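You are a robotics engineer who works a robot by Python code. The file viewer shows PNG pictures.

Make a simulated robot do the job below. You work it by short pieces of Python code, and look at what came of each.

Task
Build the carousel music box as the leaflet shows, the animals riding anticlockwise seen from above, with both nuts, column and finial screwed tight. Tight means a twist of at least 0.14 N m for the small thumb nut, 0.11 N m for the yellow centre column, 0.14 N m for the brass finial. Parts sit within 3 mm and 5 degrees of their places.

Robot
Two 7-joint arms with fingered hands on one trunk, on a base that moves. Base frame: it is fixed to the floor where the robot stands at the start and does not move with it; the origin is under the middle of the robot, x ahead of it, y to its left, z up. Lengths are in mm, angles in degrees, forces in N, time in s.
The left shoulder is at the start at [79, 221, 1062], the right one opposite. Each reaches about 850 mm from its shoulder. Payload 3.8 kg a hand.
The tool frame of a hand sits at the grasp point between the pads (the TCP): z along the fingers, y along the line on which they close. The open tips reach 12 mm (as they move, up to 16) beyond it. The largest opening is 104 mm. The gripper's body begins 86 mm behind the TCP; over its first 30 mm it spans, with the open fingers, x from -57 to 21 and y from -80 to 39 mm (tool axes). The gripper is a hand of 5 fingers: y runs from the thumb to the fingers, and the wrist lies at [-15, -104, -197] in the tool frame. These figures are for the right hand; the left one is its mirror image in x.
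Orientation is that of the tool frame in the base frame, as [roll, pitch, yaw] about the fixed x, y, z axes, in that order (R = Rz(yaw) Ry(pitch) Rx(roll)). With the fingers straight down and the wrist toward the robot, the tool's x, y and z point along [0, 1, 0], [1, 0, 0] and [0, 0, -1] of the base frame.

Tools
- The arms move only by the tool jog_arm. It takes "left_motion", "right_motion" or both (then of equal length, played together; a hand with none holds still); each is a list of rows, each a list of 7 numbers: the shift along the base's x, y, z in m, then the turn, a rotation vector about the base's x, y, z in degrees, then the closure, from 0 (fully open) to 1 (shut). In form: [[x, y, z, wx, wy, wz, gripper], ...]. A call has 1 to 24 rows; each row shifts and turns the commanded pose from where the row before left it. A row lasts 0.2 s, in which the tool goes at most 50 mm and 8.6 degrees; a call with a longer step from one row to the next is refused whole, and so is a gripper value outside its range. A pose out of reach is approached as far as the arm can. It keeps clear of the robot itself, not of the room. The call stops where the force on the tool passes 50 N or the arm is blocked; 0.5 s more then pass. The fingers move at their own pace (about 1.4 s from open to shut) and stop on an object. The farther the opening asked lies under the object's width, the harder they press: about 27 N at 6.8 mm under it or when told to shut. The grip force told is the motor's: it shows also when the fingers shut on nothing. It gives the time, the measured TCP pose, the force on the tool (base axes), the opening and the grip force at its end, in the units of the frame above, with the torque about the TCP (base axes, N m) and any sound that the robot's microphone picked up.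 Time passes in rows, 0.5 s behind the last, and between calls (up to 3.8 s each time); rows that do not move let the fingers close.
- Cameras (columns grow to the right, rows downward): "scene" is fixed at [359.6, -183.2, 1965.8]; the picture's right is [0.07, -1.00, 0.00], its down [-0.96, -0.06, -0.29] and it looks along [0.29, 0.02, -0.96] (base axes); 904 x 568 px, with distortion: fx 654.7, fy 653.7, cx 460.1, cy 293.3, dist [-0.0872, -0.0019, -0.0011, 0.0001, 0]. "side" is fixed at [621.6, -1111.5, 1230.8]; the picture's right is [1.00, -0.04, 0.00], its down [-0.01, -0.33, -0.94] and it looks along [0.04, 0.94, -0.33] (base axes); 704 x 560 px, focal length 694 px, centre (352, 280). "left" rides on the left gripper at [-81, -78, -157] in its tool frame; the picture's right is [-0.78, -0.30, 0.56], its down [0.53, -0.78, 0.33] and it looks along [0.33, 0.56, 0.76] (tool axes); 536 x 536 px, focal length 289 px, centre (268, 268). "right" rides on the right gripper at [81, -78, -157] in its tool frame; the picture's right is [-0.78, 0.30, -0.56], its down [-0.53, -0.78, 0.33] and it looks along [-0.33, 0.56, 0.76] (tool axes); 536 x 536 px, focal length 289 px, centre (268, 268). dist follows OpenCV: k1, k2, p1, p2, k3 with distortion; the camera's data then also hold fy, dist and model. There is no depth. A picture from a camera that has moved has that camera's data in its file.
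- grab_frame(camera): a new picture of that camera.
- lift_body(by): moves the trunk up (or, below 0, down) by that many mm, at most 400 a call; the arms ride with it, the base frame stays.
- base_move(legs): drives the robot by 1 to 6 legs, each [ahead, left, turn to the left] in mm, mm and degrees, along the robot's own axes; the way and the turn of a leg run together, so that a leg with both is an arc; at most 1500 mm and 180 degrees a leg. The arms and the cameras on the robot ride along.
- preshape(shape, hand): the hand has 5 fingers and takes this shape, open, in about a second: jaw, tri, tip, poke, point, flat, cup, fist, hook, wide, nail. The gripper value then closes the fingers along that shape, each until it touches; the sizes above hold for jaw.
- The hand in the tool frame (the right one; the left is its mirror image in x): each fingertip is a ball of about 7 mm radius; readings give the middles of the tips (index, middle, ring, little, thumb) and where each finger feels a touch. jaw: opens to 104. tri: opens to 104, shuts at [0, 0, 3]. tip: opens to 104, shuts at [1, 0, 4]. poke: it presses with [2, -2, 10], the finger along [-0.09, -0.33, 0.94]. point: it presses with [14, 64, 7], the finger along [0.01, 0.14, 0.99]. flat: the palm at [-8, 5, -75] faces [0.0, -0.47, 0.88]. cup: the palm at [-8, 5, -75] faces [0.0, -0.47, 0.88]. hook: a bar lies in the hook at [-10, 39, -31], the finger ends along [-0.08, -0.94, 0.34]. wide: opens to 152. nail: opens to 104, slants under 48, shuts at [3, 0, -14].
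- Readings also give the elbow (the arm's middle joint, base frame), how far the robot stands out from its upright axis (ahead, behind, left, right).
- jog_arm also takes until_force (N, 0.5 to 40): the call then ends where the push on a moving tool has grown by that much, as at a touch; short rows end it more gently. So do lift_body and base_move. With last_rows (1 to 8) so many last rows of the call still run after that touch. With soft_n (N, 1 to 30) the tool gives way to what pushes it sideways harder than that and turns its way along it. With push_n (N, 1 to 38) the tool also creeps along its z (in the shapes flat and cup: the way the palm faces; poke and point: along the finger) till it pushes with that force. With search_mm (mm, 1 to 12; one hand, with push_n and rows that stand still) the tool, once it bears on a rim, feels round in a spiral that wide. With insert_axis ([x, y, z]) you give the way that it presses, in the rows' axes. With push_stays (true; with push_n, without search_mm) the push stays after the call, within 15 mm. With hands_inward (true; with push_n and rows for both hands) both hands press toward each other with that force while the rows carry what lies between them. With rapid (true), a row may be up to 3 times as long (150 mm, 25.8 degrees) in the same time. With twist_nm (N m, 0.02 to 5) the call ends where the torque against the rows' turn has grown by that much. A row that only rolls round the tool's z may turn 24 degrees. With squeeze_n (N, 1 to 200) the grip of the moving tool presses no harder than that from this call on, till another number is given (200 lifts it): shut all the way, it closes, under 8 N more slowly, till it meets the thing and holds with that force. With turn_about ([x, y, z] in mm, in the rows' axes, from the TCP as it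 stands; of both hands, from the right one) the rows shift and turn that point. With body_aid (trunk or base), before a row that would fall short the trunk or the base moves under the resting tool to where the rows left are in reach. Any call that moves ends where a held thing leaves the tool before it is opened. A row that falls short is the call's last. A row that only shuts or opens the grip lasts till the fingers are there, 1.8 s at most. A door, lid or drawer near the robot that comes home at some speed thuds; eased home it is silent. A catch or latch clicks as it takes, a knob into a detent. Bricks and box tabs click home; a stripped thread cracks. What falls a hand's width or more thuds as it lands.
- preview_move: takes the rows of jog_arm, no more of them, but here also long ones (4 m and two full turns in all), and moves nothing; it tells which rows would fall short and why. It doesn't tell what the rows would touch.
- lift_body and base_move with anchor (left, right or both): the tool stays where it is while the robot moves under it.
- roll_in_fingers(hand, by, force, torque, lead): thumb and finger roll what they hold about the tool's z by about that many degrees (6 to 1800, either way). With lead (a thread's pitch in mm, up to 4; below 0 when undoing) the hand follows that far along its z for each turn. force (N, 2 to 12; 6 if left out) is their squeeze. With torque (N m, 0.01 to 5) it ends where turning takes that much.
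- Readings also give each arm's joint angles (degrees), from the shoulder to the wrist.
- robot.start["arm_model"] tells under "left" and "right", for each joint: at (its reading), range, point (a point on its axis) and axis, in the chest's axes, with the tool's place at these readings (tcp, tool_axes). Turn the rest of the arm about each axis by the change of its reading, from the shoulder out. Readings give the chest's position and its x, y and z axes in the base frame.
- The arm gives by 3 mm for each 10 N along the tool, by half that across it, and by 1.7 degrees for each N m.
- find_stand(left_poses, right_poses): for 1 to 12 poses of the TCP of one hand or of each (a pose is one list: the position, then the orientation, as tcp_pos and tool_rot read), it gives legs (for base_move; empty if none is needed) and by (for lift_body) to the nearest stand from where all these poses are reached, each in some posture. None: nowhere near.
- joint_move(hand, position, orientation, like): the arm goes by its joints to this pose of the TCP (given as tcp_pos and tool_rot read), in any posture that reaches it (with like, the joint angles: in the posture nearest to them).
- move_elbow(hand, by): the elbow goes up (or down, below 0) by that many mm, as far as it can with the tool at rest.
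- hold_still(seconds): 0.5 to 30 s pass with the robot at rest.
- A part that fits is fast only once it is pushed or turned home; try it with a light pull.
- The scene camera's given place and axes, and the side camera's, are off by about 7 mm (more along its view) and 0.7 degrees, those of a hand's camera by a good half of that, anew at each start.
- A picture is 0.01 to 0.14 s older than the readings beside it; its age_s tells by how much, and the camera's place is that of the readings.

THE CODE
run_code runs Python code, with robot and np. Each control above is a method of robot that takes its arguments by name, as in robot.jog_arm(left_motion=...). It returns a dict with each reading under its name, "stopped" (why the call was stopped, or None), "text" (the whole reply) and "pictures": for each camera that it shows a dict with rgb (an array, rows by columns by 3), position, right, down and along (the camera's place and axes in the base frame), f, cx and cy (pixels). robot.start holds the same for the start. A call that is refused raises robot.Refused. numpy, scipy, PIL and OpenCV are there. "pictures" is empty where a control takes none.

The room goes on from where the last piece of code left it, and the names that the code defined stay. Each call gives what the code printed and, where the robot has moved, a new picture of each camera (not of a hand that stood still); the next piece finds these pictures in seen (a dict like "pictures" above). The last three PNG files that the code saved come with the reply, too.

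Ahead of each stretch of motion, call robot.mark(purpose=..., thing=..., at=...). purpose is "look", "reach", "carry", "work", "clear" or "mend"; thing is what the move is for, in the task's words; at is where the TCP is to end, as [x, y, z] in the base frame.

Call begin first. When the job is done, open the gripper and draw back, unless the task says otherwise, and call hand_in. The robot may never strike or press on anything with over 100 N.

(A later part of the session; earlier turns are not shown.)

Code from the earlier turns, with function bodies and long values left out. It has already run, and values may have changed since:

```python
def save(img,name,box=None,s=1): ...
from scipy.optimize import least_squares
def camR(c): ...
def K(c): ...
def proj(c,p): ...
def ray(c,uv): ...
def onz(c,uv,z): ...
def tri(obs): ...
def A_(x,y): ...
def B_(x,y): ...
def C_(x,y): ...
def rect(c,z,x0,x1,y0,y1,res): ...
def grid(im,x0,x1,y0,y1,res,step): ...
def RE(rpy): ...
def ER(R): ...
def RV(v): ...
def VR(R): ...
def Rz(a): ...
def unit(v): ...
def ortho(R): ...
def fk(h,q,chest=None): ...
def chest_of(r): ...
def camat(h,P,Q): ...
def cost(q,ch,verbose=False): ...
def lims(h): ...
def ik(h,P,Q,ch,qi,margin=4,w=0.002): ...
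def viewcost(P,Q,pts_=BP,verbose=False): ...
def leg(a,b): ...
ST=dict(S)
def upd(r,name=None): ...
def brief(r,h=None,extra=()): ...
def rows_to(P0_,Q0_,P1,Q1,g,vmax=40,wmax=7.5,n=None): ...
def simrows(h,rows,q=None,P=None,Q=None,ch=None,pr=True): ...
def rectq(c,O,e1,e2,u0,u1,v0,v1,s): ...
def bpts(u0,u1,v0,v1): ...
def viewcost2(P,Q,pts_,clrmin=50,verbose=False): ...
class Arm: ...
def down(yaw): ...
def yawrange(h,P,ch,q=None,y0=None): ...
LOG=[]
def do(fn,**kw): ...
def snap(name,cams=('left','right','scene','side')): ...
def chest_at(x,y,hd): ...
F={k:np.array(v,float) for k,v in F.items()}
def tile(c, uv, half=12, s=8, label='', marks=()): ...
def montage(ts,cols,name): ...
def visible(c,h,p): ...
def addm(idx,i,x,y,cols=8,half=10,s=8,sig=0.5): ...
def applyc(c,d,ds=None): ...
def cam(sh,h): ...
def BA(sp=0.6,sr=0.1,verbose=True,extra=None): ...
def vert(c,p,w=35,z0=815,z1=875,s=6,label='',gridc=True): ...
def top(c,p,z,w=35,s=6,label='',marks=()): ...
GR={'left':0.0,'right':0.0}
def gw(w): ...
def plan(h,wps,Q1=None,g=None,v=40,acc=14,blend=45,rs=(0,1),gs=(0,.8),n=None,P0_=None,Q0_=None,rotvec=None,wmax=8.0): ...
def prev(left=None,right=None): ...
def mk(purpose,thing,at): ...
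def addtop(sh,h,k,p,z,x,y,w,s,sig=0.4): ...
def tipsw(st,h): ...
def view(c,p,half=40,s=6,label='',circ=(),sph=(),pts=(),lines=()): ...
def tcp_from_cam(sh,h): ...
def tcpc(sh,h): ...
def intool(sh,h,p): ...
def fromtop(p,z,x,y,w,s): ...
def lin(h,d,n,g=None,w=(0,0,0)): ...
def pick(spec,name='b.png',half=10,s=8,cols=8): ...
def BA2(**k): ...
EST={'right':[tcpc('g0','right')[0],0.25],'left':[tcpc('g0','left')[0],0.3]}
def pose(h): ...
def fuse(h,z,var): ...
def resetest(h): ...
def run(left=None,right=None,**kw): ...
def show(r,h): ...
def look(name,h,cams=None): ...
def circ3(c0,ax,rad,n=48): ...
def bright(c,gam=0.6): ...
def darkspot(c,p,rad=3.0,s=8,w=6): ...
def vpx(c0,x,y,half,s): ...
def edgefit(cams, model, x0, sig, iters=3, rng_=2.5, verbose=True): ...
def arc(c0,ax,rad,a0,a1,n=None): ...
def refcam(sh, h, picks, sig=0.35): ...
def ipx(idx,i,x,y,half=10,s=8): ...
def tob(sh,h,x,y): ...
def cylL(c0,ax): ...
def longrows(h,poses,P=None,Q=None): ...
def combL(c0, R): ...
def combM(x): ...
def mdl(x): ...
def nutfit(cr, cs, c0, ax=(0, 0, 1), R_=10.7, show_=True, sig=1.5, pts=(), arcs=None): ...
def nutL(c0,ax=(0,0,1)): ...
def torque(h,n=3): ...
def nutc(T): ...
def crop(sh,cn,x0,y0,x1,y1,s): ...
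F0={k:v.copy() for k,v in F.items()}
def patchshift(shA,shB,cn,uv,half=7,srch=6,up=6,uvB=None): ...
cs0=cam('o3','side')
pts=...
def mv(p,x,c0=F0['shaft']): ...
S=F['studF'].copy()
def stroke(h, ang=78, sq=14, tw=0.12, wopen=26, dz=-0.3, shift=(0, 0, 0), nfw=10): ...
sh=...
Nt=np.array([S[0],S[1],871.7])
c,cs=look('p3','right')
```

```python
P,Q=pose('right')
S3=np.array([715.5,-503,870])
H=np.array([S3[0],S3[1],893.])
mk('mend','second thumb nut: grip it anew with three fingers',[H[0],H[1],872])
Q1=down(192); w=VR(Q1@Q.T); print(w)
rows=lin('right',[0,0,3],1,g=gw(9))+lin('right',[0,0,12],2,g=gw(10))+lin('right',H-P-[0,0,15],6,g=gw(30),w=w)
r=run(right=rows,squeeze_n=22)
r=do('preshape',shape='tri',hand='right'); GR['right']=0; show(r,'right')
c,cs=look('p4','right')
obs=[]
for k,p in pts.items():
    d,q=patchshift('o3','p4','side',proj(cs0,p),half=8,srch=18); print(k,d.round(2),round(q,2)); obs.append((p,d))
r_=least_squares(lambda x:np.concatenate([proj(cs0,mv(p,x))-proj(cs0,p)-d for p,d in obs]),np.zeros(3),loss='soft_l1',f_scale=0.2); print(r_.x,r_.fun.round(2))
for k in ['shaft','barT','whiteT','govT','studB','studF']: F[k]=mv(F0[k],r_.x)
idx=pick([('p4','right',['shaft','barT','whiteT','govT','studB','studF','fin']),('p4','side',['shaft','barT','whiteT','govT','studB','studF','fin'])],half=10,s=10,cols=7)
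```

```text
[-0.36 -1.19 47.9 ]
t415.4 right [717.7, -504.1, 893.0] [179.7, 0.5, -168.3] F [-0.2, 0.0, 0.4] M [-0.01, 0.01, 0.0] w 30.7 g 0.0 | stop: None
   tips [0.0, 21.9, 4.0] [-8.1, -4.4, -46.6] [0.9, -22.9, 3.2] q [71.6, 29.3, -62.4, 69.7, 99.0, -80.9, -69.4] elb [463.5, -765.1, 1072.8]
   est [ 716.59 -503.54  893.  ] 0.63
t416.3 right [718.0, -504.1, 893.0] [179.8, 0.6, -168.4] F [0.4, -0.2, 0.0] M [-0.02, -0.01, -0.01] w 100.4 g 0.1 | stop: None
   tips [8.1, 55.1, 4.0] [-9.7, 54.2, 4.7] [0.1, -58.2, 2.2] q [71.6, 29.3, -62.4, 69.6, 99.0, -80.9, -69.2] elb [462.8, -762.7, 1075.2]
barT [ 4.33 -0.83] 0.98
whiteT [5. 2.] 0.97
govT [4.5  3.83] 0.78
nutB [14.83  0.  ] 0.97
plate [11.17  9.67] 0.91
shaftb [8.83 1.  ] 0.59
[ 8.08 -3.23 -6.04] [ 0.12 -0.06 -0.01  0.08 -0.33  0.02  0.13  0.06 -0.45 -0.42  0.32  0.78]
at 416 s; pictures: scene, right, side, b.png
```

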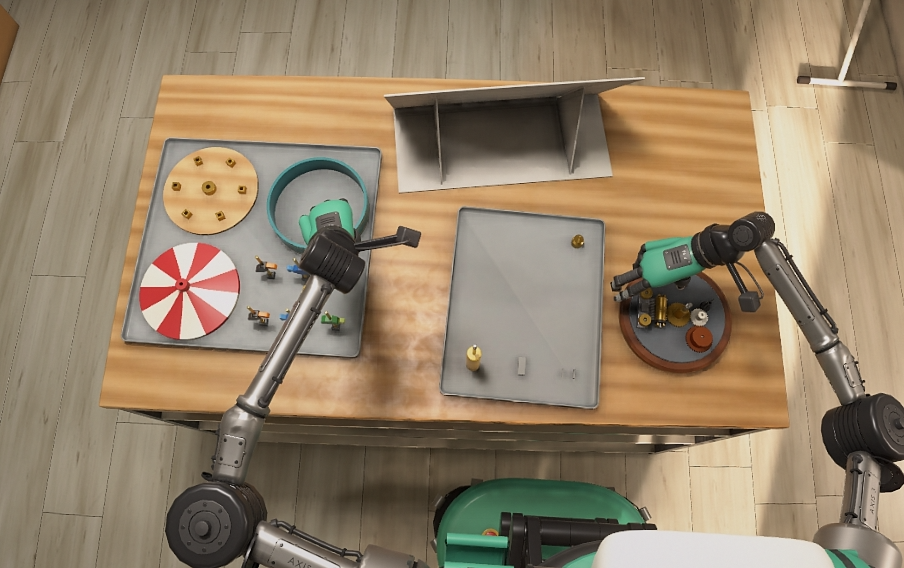

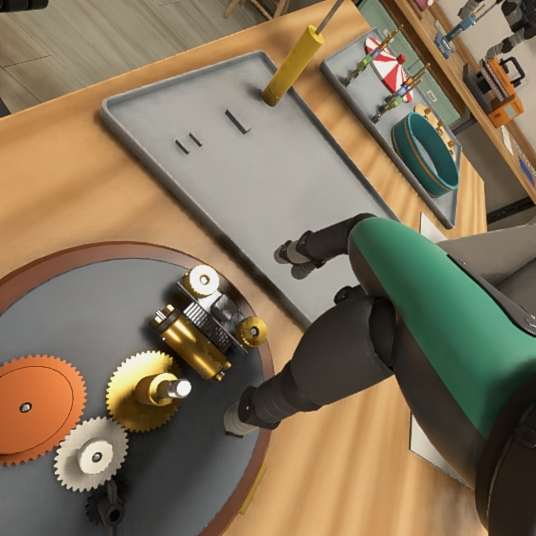

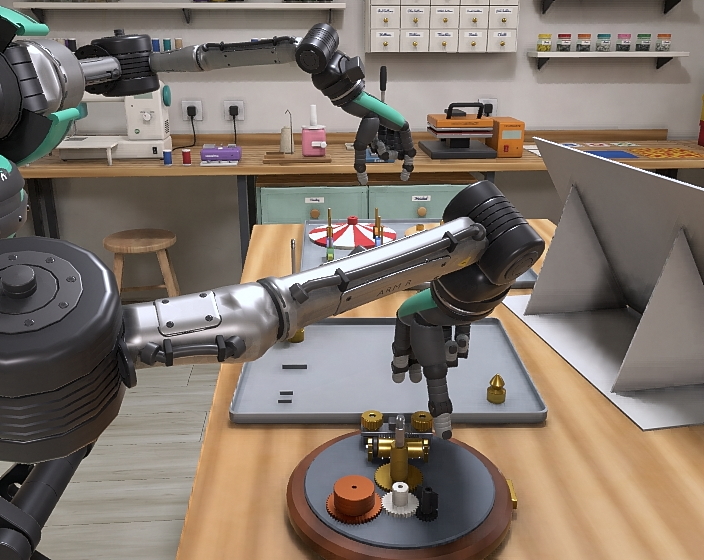

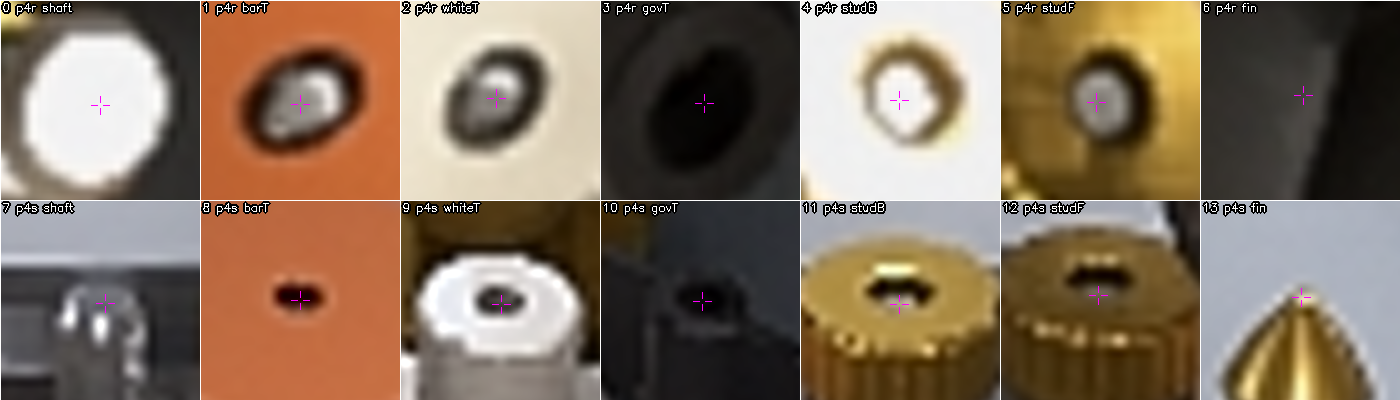

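```python
c=refcam('p4','right',[(F['shaft'],ipx(idx,0,96,105,10,10)),(F['barT'],ipx(idx,1,302,101,10,10)),(F['whiteT'],ipx(idx,2,495,99,10,10)),(F['studB'],ipx(idx,4,903,98,10,10)),(F['studF'],ipx(idx,5,1100,101,10,10))])
EST['right']=[tcpc('p4','right')[0].copy(),0.3]
S=F['studF'].copy(); print(S)
P,Q=pose('right'); Q1=down(184)
G=np.array([S[0],S[1],871.8])-Q1@np.array([-0.3,1.0,0]); d=G-P; print(d)
mk('work','tighten the second thumb nut',G)
w=VR(Q1@Q.T)
rows=lin('right',[d[0],d[1],-4],3,g=gw(28),w=w)+lin('right',[0,0,-3],2,g=gw(28))+lin('right',[0,0,d[2]+7],3,g=gw(28))
r=run(right=rows,squeeze_n=200)
c,cs=look('p5','right')
Nt=np.array([S[0],S[1],871.5]); print(intool('p5','right',Nt))
montage([view(c,Nt,31,8,'nutF',circ=nutc(Nt)[:2],pts=[Nt]),view(cs,Nt,31,8,'side F',circ=nutc(Nt)[:1],pts=[Nt])],2,'a.png')
```

```text
refcam shift [ 0.11  0.09 -0.08 -0.05  0.02  0.03] res [ 0.4 -0.1 -0.2  0.1  0.1 -0.2 -0.2  0.1 -0.2  0.1]
[ 717.42 -505.79  869.95]
[  0.52  -3.1  -21.1 ]
t418.4 right [718.0, -507.3, 872.1] [-179.8, -0.1, -175.7] F [-0.2, 1.4, 1.6] M [-0.02, -0.01, 0.01] w 25.2 g 0.0 | stop: None
   tips [8.1, 20.0, 4.7] [-8.5, 19.9, 4.6] [-0.3, -19.3, 3.0] q [69.8, 31.7, -64.1, 72.4, 97.6, -75.0, -63.0] elb [454.3, -774.9, 1067.4]
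   * right_touch : [None, None, None, None, [3.3, -22.8, 10.8]]
   est [ 717.46 -506.97  871.9 ] 0.51
[-0.24  1.5   0.78]
at 418 s; pictures: scene, right, side, a.png
```

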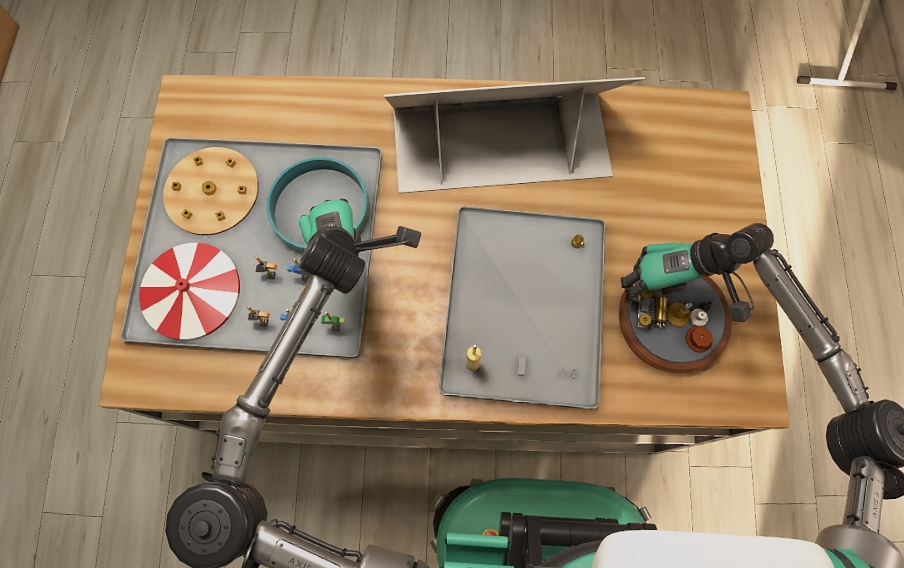

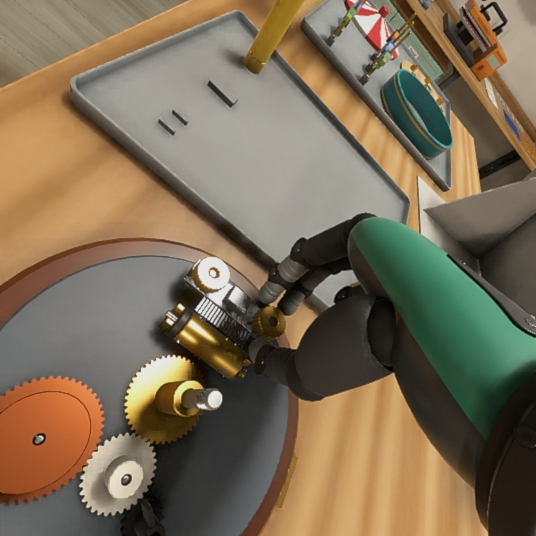

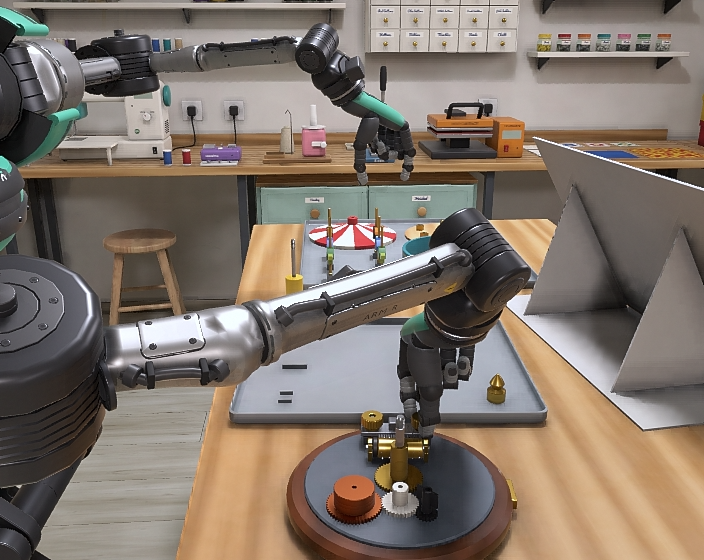

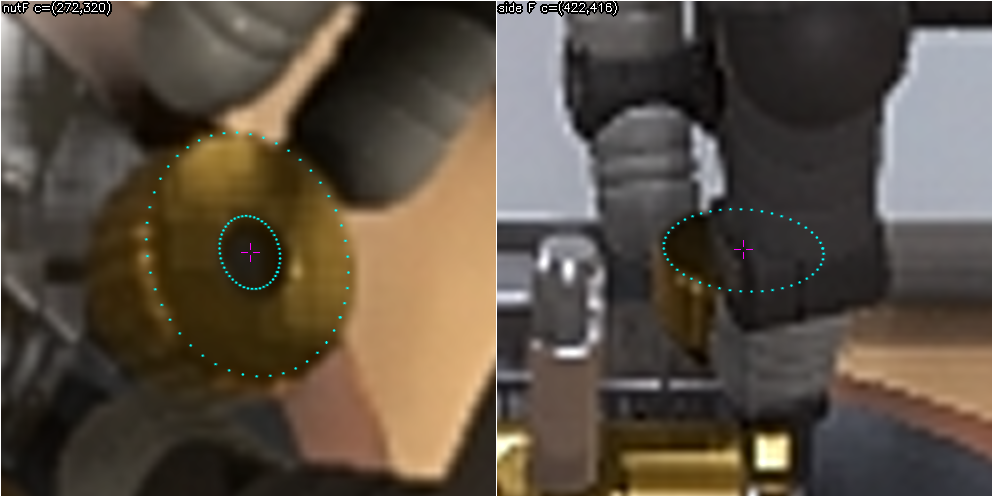

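```python
r=run(right=[[0,0,0,0,0,0,1.0]],squeeze_n=24); print(r.get('right_mean force'))
m0=r['right_moment'][2]
r=run(right=lin('right',[0,0,0],22,w=[0,0,-35]),twist_nm=float(np.clip(0.18-m0,0.1,0.22)))
torque('right',2); print(ST['right_mean force'])
c,cs=look('p6','right')
montage([view(c,Nt,31,8,'nutF',circ=nutc(Nt)[:2],pts=[Nt]),view(cs,Nt,31,8,'side F',circ=nutc(Nt)[:1],pts=[Nt])],2,'a.png')
for k,p in pts.items():
    d,q=patchshift('p4','p6','side',proj(cs0,mv(p,r_.x)),half=8,srch=6); print(k,d.round(2),round(q,2))
```

```text
t419.7 right [717.8, -507.4, 871.4] [-179.8, -0.2, -175.7] F [-0.3, -1.0, 0.5] M [0.01, 0.02, 0.04] w 13.0 g 21.1 | stop: None
   tips [9.8, 14.1, 4.0] [-10.5, 13.9, 4.1] [0.0, -12.6, 2.1] q [69.8, 31.7, -64.1, 72.3, 97.6, -75.0, -63.2] elb [454.3, -774.9, 1067.4]
   * right_mean force : [-0.09, 0.48, 0.49]
   * right_touch : [[7.3, 10.3, 3.5], [-5.9, 10.4, 3.5], None, None, [0.3, -8.4, 1.6]]
   est [ 717.3  -507.3   872.29] 0.44
[-0.09, 0.48, 0.49]
t423.4 right [717.6, -507.6, 872.0] [-179.8, -0.2, 167.2] F [-0.7, -0.8, -0.1] M [0.04, 0.04, 0.16] w 10.5 g 23.8 | stop: stopped in row 12 (right hand): the torque grew by the amount asked; the commanded pose is now the measured one
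   tips [9.1, 12.6, 4.1] [-8.6, 13.8, 3.9] [-0.8, -14.2, 2.9] q [67.2, 37.0, -64.1, 82.6, 90.1, -65.3, -42.4] elb [439.6, -797.6, 1059.4]
   * right_touch : [[6.9, 10.4, 4.3], [-6.7, 9.4, 3.7], None, None, [-0.2, -8.7, 2.9]]
   est [ 717.6 -507.6  872. ] 0.89
Mz [0.16, 0.17, 0.13] 0.153
[-1.37, 0.65, -0.23]
barT [0. 0.] 1.0
whiteT [0.   0.17] 0.95
govT [0. 0.] 0.94
nutB [0. 0.] 0.98
plate [0. 0.] 1.0
shaftb [ 0.   -0.17] 0.83
at 424 s; pictures: scene, right, side, a.png
```

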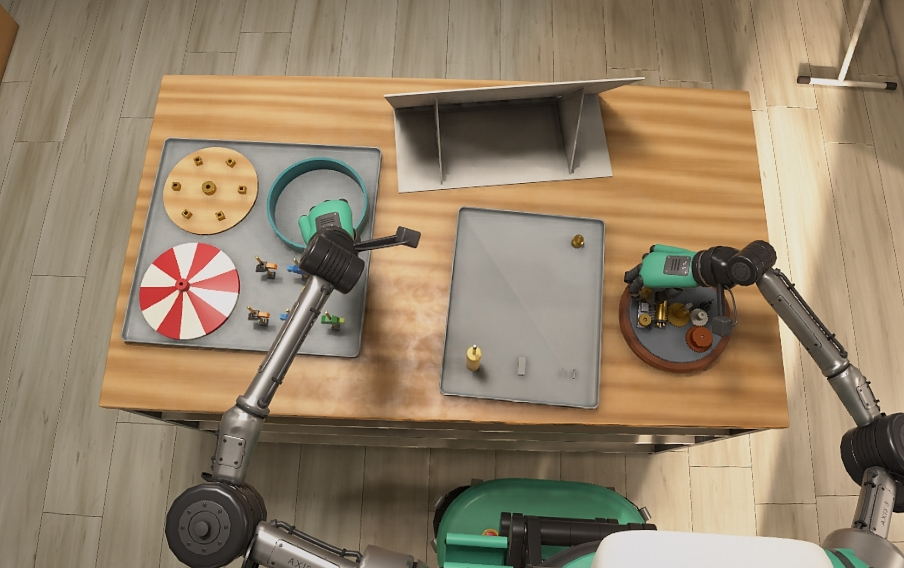

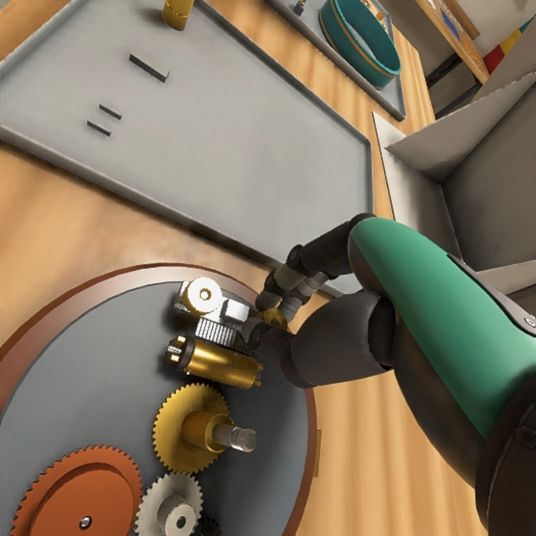

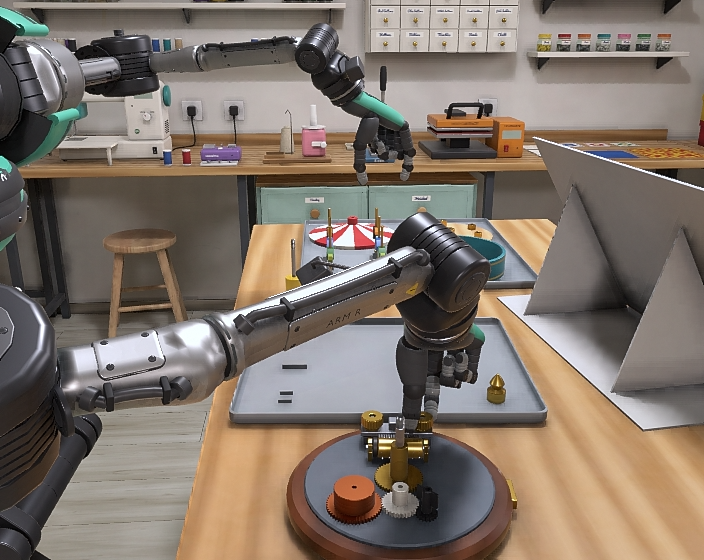

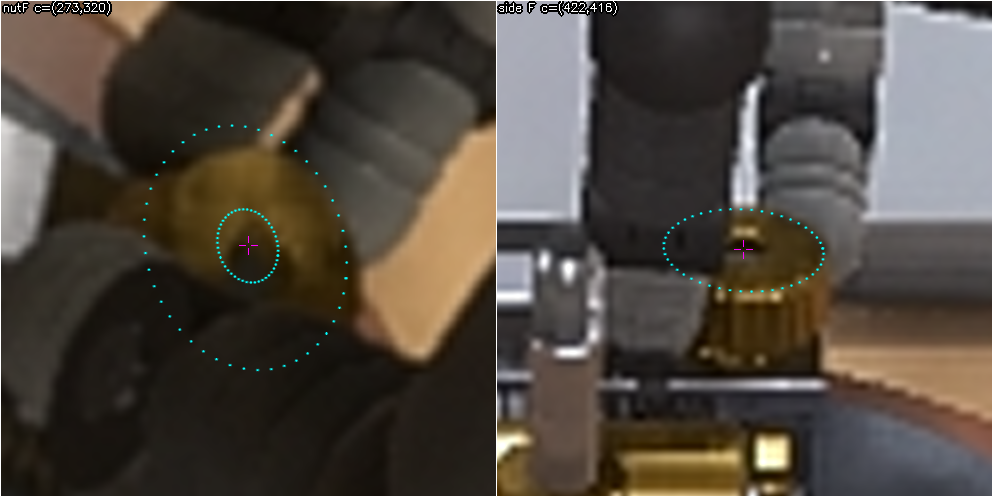

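```python
r=run(right=lin('right',[0,0,0],10,w=[0,0,-12]),twist_nm=0.06)
torque('right',2); print(ST['right_mean force'])
c,cs=look('p7','right')
montage([view(c,Nt,31,8,'nutF',circ=nutc(Nt)[:2],pts=[Nt]),view(cs,Nt,31,8,'side F',circ=nutc(Nt)[:1],pts=[Nt])],2,'a.png')
for k,p in pts.items():
    d,q=patchshift('p4','p7','side',proj(cs0,mv(p,r_.x)),half=8,srch=6); print(k,d.round(2),round(q,2))
```

```text
t426.9 right [714.7, -505.0, 872.6] [-179.8, -0.3, 155.4] F [-7.7, 1.5, 0.7] M [0.01, -0.03, -0.02] w 11.3 g 24.1 | stop: None
   tips [7.6, 9.3, 2.8] [-8.8, 14.9, 4.1] [2.7, -12.5, 1.2] q [65.9, 40.0, -64.8, 89.4, 82.3, -60.1, -25.8] elb [428.6, -811.6, 1060.9]
   * right_touch : [[5.1, 6.8, 2.8], [-7.0, 10.6, 4.5], None, None, [2.6, -7.8, 2.7]]
   est [ 716.09 -506.62  871.87] 0.55
Mz [-0.02, -0.05, -0.11] -0.06
[-7.65, 1.15, 1.37]
barT [0.17 0.  ] 0.93
whiteT [0.17 0.17] 0.91
govT [-0.17  0.  ] 0.88
nutB [0.67 0.  ] 0.96
plate [0.5 0.5] 0.95
shaftb [0.33 0.  ] 0.71
at 428 s; pictures: scene, right, side, a.png
```

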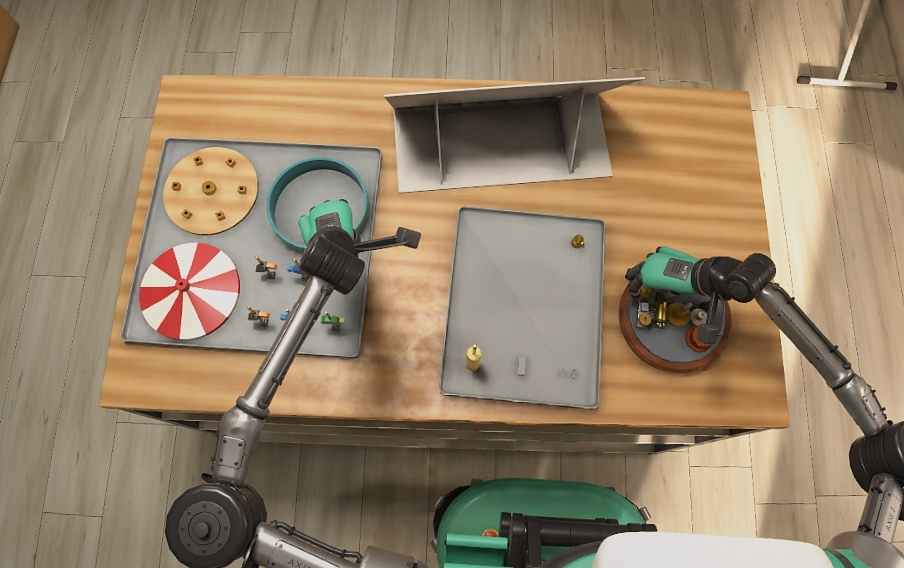

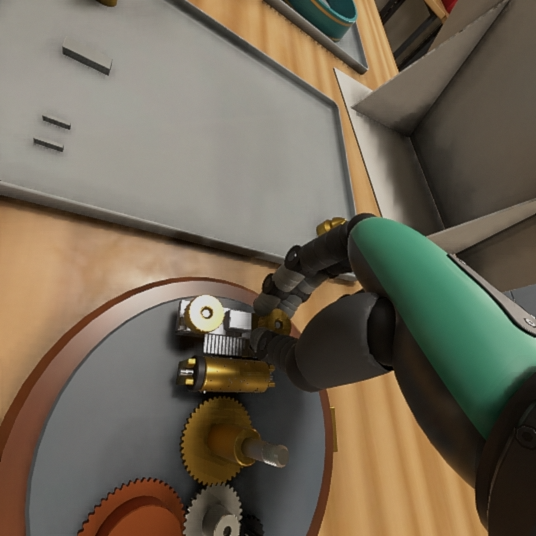

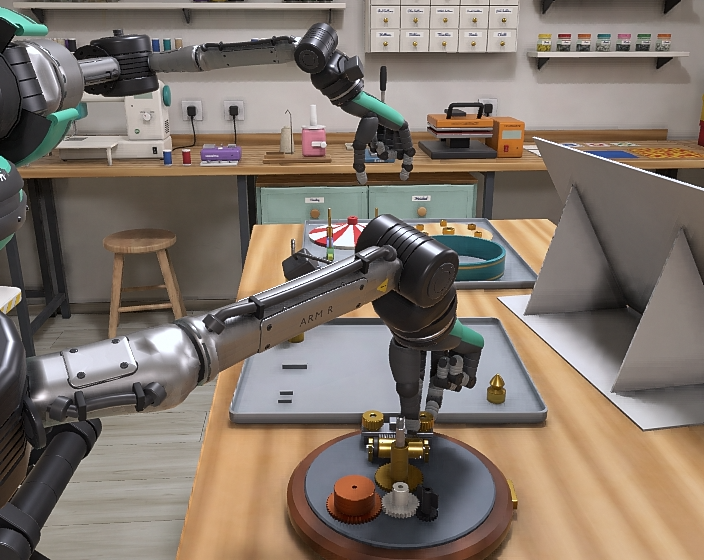

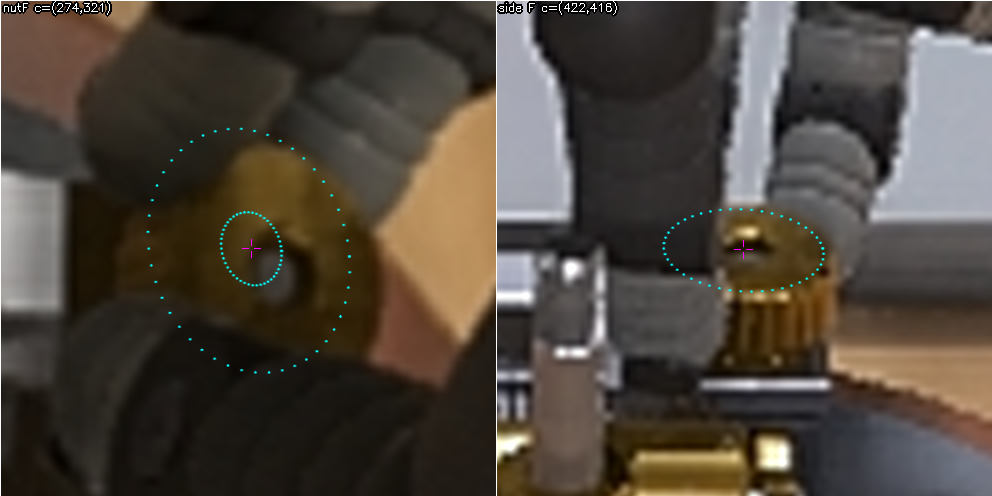

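```python
print([ (r['time'],{k:v for k,v in r.items() if 'sound' in k or 'hear' in k or 'micro' in k}) for fn,kw,r in LOG if any('sound' in k or 'hear' in k or 'micro' in k for k in r)])
mk('mend','second thumb nut: grip it anew and tighten',[717.6,-507,872])
r=run(right=[[0,0,0,0,0,0,gw(24)]]+lin('right',[0,0,0],2,g=gw(24),w=[0,0,28]))
c,cs=look('p8','right')
obs=[]
for k,p in pts.items():
    d,q=patchshift('p4','p8','side',proj(cs0,mv(p,r_.x)),half=8,srch=6); print(k,d.round(2),round(q,2)); obs.append((mv(p,r_.x),d))
c0=F['shaft'].copy()
r2=least_squares(lambda x:np.concatenate([proj(cs0,mv(p,x,c0))-proj(cs0,p)-d for p,d in obs]),np.zeros(3),loss='soft_l1',f_scale=0.2); print(r2.x)
for k in ['shaft','barT','whiteT','govT','studB','studF']: F[k]=mv(F[k],r2.x,c0)
S=F['studF'].copy(); Nt=np.array([S[0],S[1],871.5]); print(intool('p8','right',Nt))
idx=pick([('p8','right',['shaft','barT','whiteT','studB','studF'])],half=10,s=10,cols=5)
montage([view(c,Nt,31,8,'nutF',circ=nutc(Nt)[:2],pts=[Nt]),view(cs,Nt,31,8,'side F',circ=nutc(Nt)[:1],pts=[Nt])],2,'a.png')
```

```text
[]
t430.9 right [718.1, -504.9, 872.0] [-179.6, 0.0, -176.8] F [-0.1, -0.1, 0.2] M [-0.01, 0.01, -0.01] w 24.0 g 0.2 | stop: None
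   tips [8.3, 18.3, 3.7] [-9.4, 18.5, 4.0] [0.5, -20.2, 3.7] q [68.9, 31.6, -62.8, 73.2, 96.0, -74.8, -61.6] elb [455.1, -773.9, 1062.4]
   est [ 716.27 -506.06  871.73] 0.52
barT [ 0.33 -0.33] 0.97
whiteT [0.5 0. ] 0.99
govT [0. 0.] 0.88
nutB [1.17 0.  ] 0.97
plate [1.   0.83] 0.98
shaftb [0.83 0.  ] 0.91
[ 0.7  -0.05 -0.59]
[-2.09  0.04  0.13]
at 431 s; pictures: scene, right, side, b.png, a.png
```

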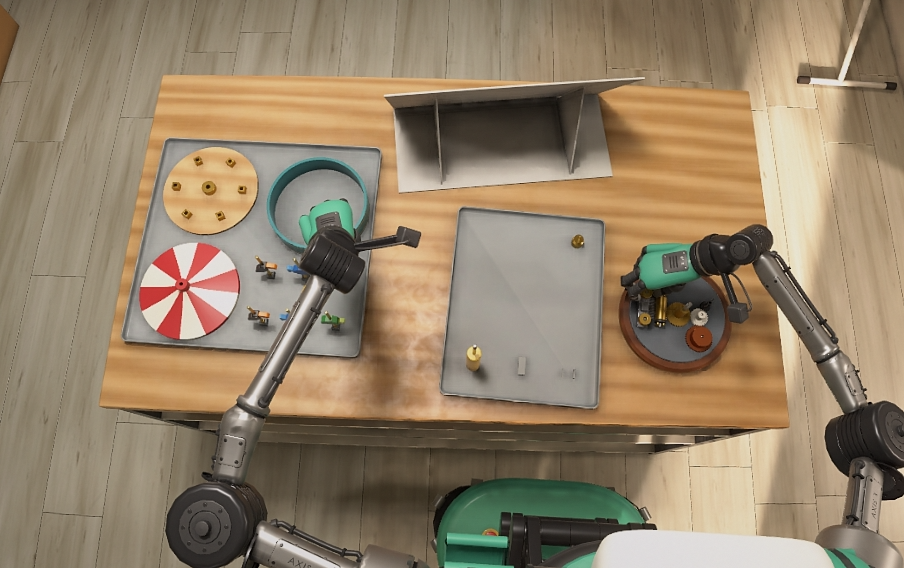

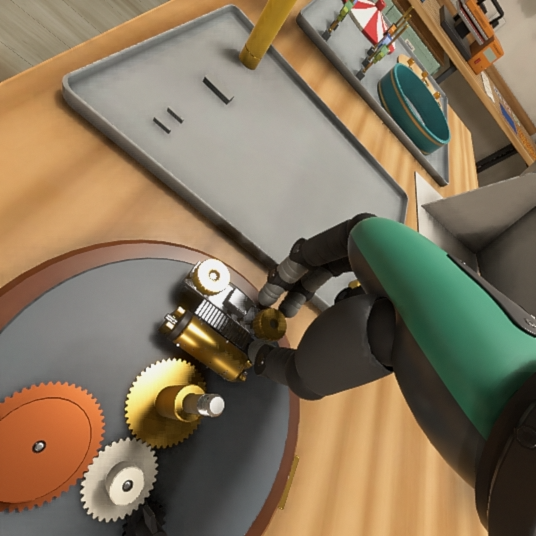

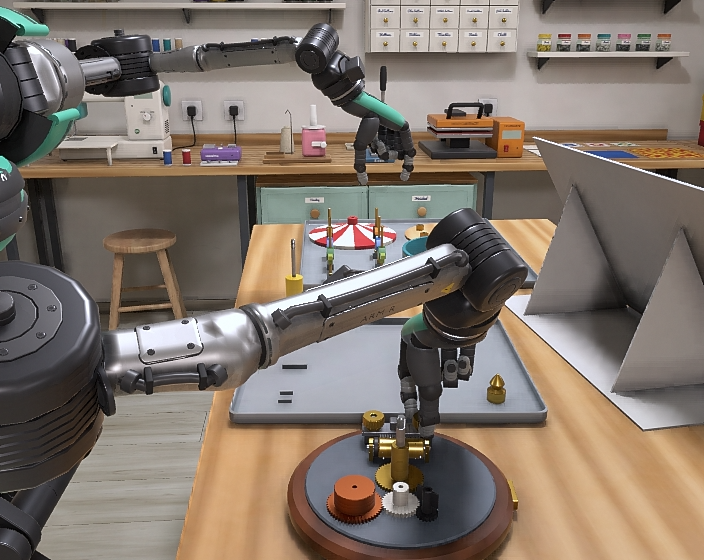

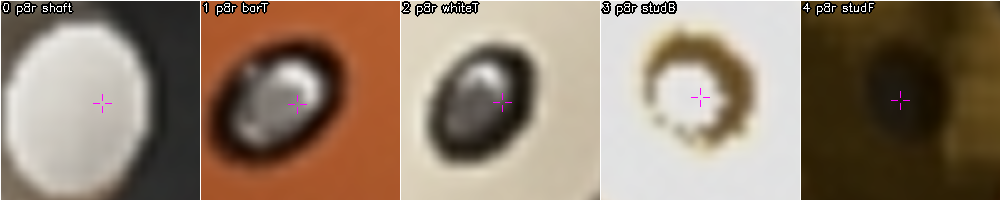

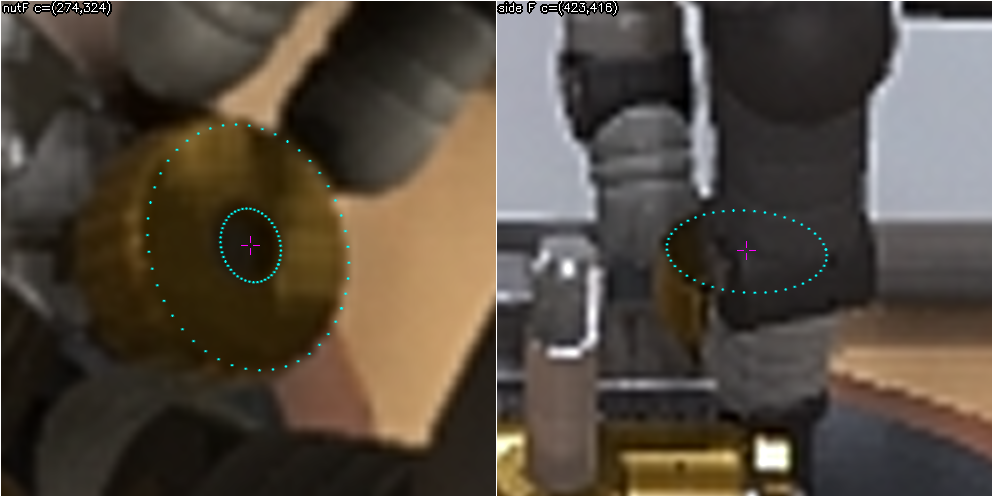

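```python
c=refcam('p8','right',[(F['shaft'],ipx(idx,0,78,110,10,10)),(F['barT'],ipx(idx,1,278,102,10,10)),(F['whiteT'],ipx(idx,2,482,103,10,10)),(F['studB'],ipx(idx,3,686,100,10,10))])
EST['right']=[tcpc('p8','right')[0].copy(),0.3]
nt=intool('p8','right',Nt); print(nt)
P,Q=pose('right'); d=Q@np.r_[nt[0]-0.0,nt[1]-0.8,0]; d[2]=0; print(d)
mk('work','tighten the second thumb nut',P+d)
r=run(right=lin('right',d,1)+[[0,0,0,0,0,0,1.0]],squeeze_n=16); print(r.get('right_mean force'))
r=run(right=lin('right',[0,0,0],16,w=[0,0,-36]),twist_nm=0.19)
torque('right',1); print(ST['right_mean force'])
c,cs=look('p9','right')
montage([view(c,Nt,31,8,'nutF',circ=nutc(Nt)[:2],pts=[Nt]),view(cs,Nt,31,8,'side F',circ=nutc(Nt)[:1],pts=[Nt])],2,'a.png')
```

```text
refcam shift [ 0.46  0.4   0.74 -0.02 -0.03  0.05] res [ 0.1 -0.3 -0.1  0.3  0.  -0.   0.   0. ]
[-1.59 -0.32  0.88]
[ 1.65 -1.03  0.  ]
t432.0 right [719.3, -506.3, 870.9] [-179.6, 0.0, -176.9] F [0.3, 0.0, -0.5] M [0.04, 0.02, 0.01] w 18.9 g 10.9 | stop: None
   tips [7.7, 15.4, 2.9] [-8.6, 14.8, 2.1] [-0.3, -14.2, 2.8] q [68.9, 31.6, -62.7, 72.8, 96.0, -74.9, -61.9] elb [455.4, -771.9, 1061.8]
   * right_touch : [[5.9, 10.7, 3.6], [-5.5, 11.0, 2.6], None, None, [-0.1, -7.7, 1.7]]
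   est [ 718.96 -506.75  871.95] 0.48
None
t437.3 right [718.3, -506.9, 871.8] [-179.6, -0.4, 147.5] F [-4.0, -0.9, -0.2] M [0.04, 0.02, 0.15] w 15.1 g 15.8 | stop: None
   tips [8.7, 14.4, 3.2] [-8.4, 13.7, 4.3] [0.2, -13.8, 2.5] q [65.5, 41.2, -65.1, 92.0, 76.6, -58.3, -15.0] elb [426.2, -816.4, 1059.6]
   * right_touch : [[6.2, 10.1, 2.8], [-4.8, 10.7, 3.9], None, None, [0.5, -8.0, 2.5]]
   est [ 718.71 -506.81  871.89] 0.55
Mz [0.15, 0.11] 0.13
[-3.78, -0.51, 0.19]
at 438 s; pictures: scene, right, side, a.png
```

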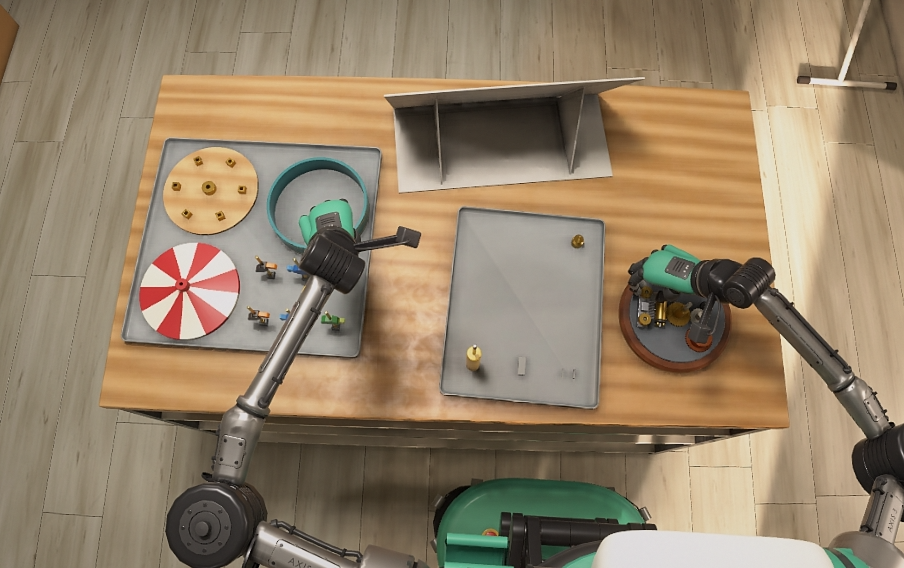

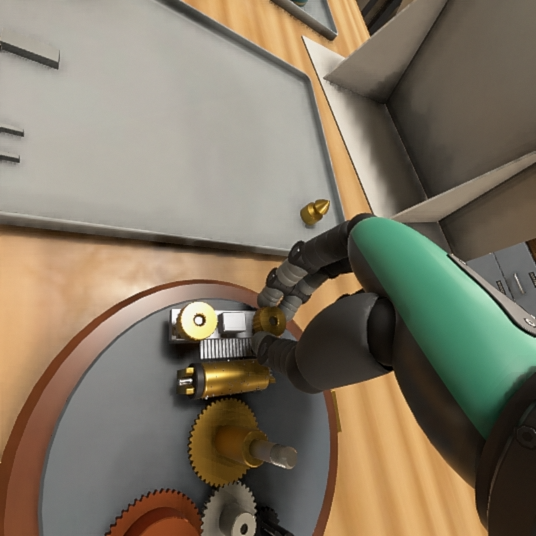

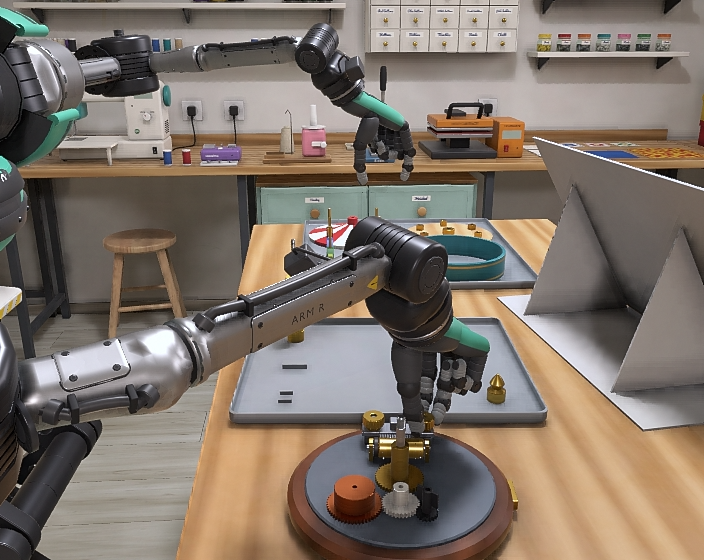

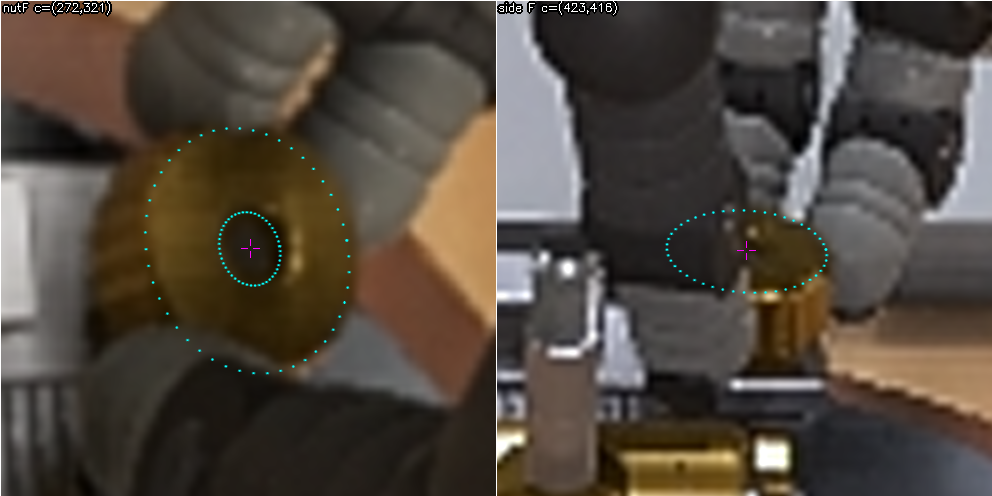

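```python
wo=gw(24)
r=run(right=[[0,0,0,0,0,0,wo]]+lin('right',[-0.4,0,0],1,g=wo,w=[0,0,6])+lin('right',[0,0,0],2,g=wo,w=[0,0,34])+[[0,0,0,0,0,0,1.0],[0,0,0,0,0,0,1.0],[0,0,0,0,0,0,1.0]],squeeze_n=19); print(r.get('right_mean force'))
r=run(right=lin('right',[0,0,0],16,w=[0,0,-40]),twist_nm=0.2)
torque('right',2); print(ST['right_mean force'])
c,cs=look('pa','right')
montage([view(c,Nt,31,8,'nutF',circ=nutc(Nt)[:2],pts=[Nt]),view(cs,Nt,31,8,'side F',circ=nutc(Nt)[:1],pts=[Nt])],2,'a.png')
```

```text
t441.3 right [718.8, -506.7, 871.2] [-179.6, -0.2, -172.8] F [-0.4, -0.3, -0.2] M [0.03, 0.04, 0.0] w 11.8 g 13.6 | stop: None
   tips [9.5, 13.2, 3.4] [-9.2, 13.1, 3.7] [1.2, -14.2, 3.6] q [69.6, 29.9, -62.7, 70.0, 96.9, -77.9, -66.2] elb [459.4, -764.4, 1062.2]
   * right_mean force : [-1.08, 0.38, 0.01]
   * right_touch : [[7.3, 8.9, 4.1], [-7.1, 8.9, 3.7], None, None, [-0.3, -8.7, 2.5]]
   est [ 718.24 -506.79  871.52] 0.56
[-1.08, 0.38, 0.01]
t445.3 right [718.4, -506.4, 870.9] [-179.7, -0.3, 160.9] F [-0.7, -0.3, -0.1] M [0.05, 0.01, 0.17] w 11.6 g 18.8 | stop: stopped in row 12 (right hand): the torque grew by the amount asked; the commanded pose is now the measured one
   tips [7.5, 13.0, 3.3] [-8.7, 13.1, 4.0] [-2.0, -13.8, 3.1] q [66.2, 38.5, -63.9, 85.8, 86.1, -62.4, -34.2] elb [434.6, -805.5, 1058.1]
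   * right_touch : [[6.1, 9.6, 4.0], [-7.3, 9.7, 4.5], None, None, [-0.2, -8.4, 2.6]]
   est [ 718.4 -506.4  870.9] 0.89
Mz [0.17, 0.22, 0.11] 0.167
[-0.07, 0.36, 0.53]
at 446 s; pictures: scene, right, side, a.png
```

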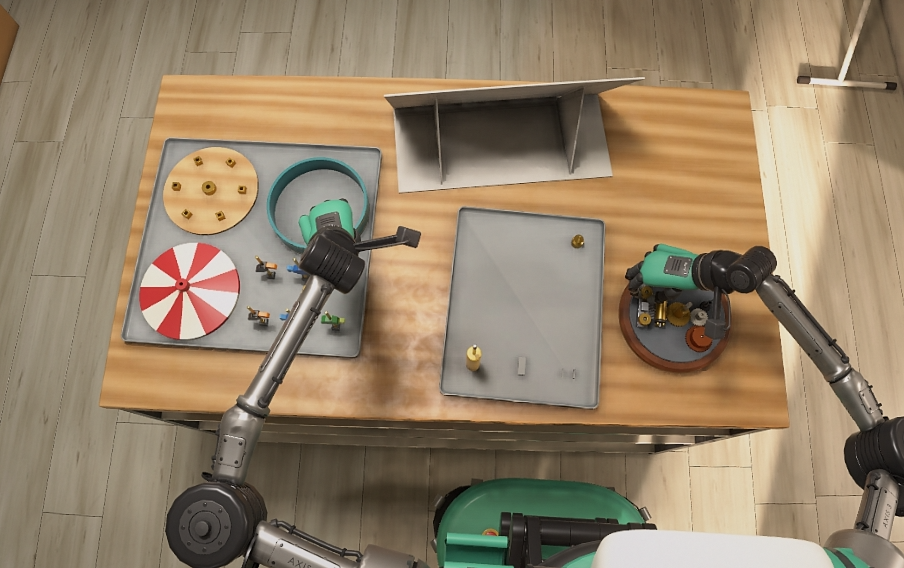

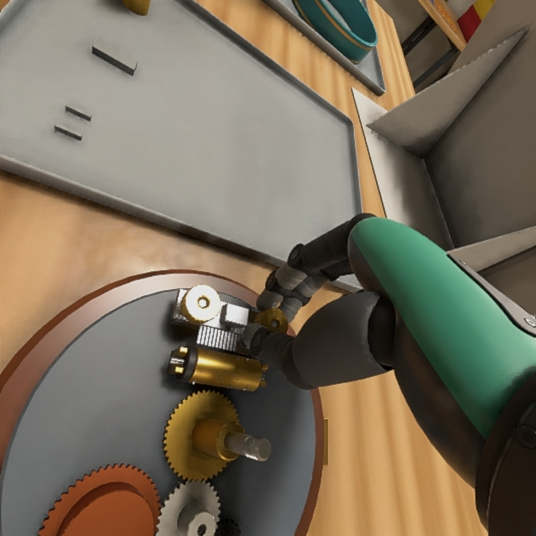

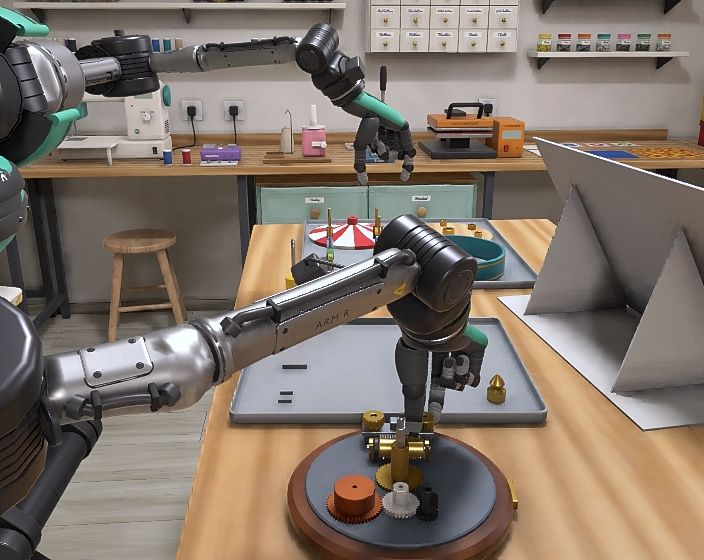

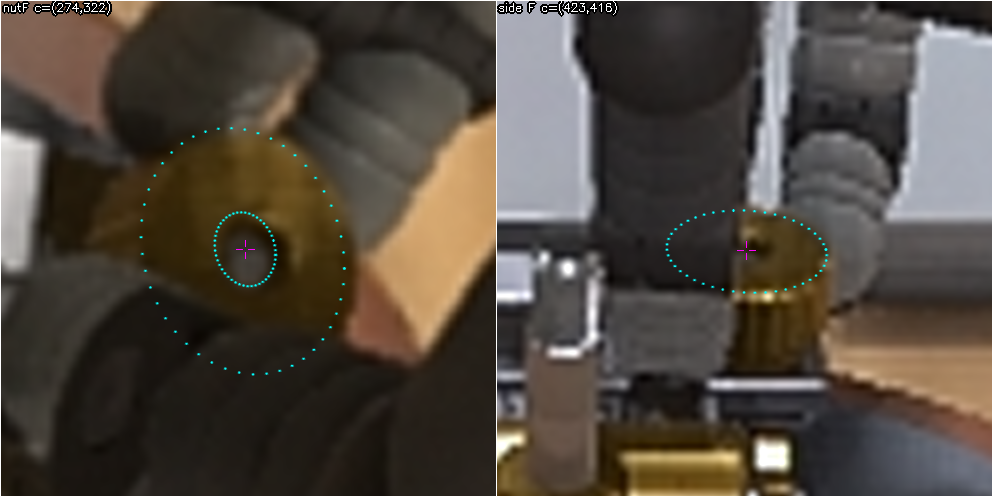

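```python
r=run(right=lin('right',[0,0,0],4,w=[0,0,-9]),twist_nm=0.07)
torque('right',1); print(ST['right_mean force'])
mk('clear','second thumb nut',pose('right')[0]+[0,0,30])
r=run(right=[[0,0,0,0,0,0,gw(24)]])
snap('pb')
```

```text
t447.6 right [717.8, -505.7, 872.0] [-179.9, -0.6, 151.8] F [-4.3, 2.6, 0.3] M [0.01, -0.02, 0.05] w 10.1 g 18.6 | stop: None
   tips [8.2, 11.0, 3.6] [-8.6, 14.6, 3.8] [5.7, -13.0, 2.8] q [65.3, 40.5, -64.4, 90.5, 79.7, -59.1, -21.1] elb [427.3, -812.5, 1057.6]
   * right_touch : [[5.5, 8.4, 4.5], [-5.7, 9.8, 4.1], None, None, [4.0, -9.3, 2.5]]
   est [ 717.85 -506.    871.28] 0.54
Mz [0.05, -0.01] 0.02
[-4.78, 3.77, -0.09]
t450.9 right [715.8, -503.3, 870.9] [-179.9, -0.6, 151.7] F [0.2, -0.4, -0.4] M [0.02, 0.0, 0.04] w 23.5 g 0.0 | stop: None
   tips [8.7, 17.6, 3.4] [-8.8, 18.8, 3.7] [0.2, -20.3, 2.5] q [65.2, 40.4, -64.5, 90.7, 79.4, -59.1, -20.7] elb [427.3, -812.5, 1057.6]
   * right_mean force : [-0.71, 0.67, 0.49]
   est [ 717.85 -506.    871.28] 0.54
at 451 s; pictures: scene, right, side
```

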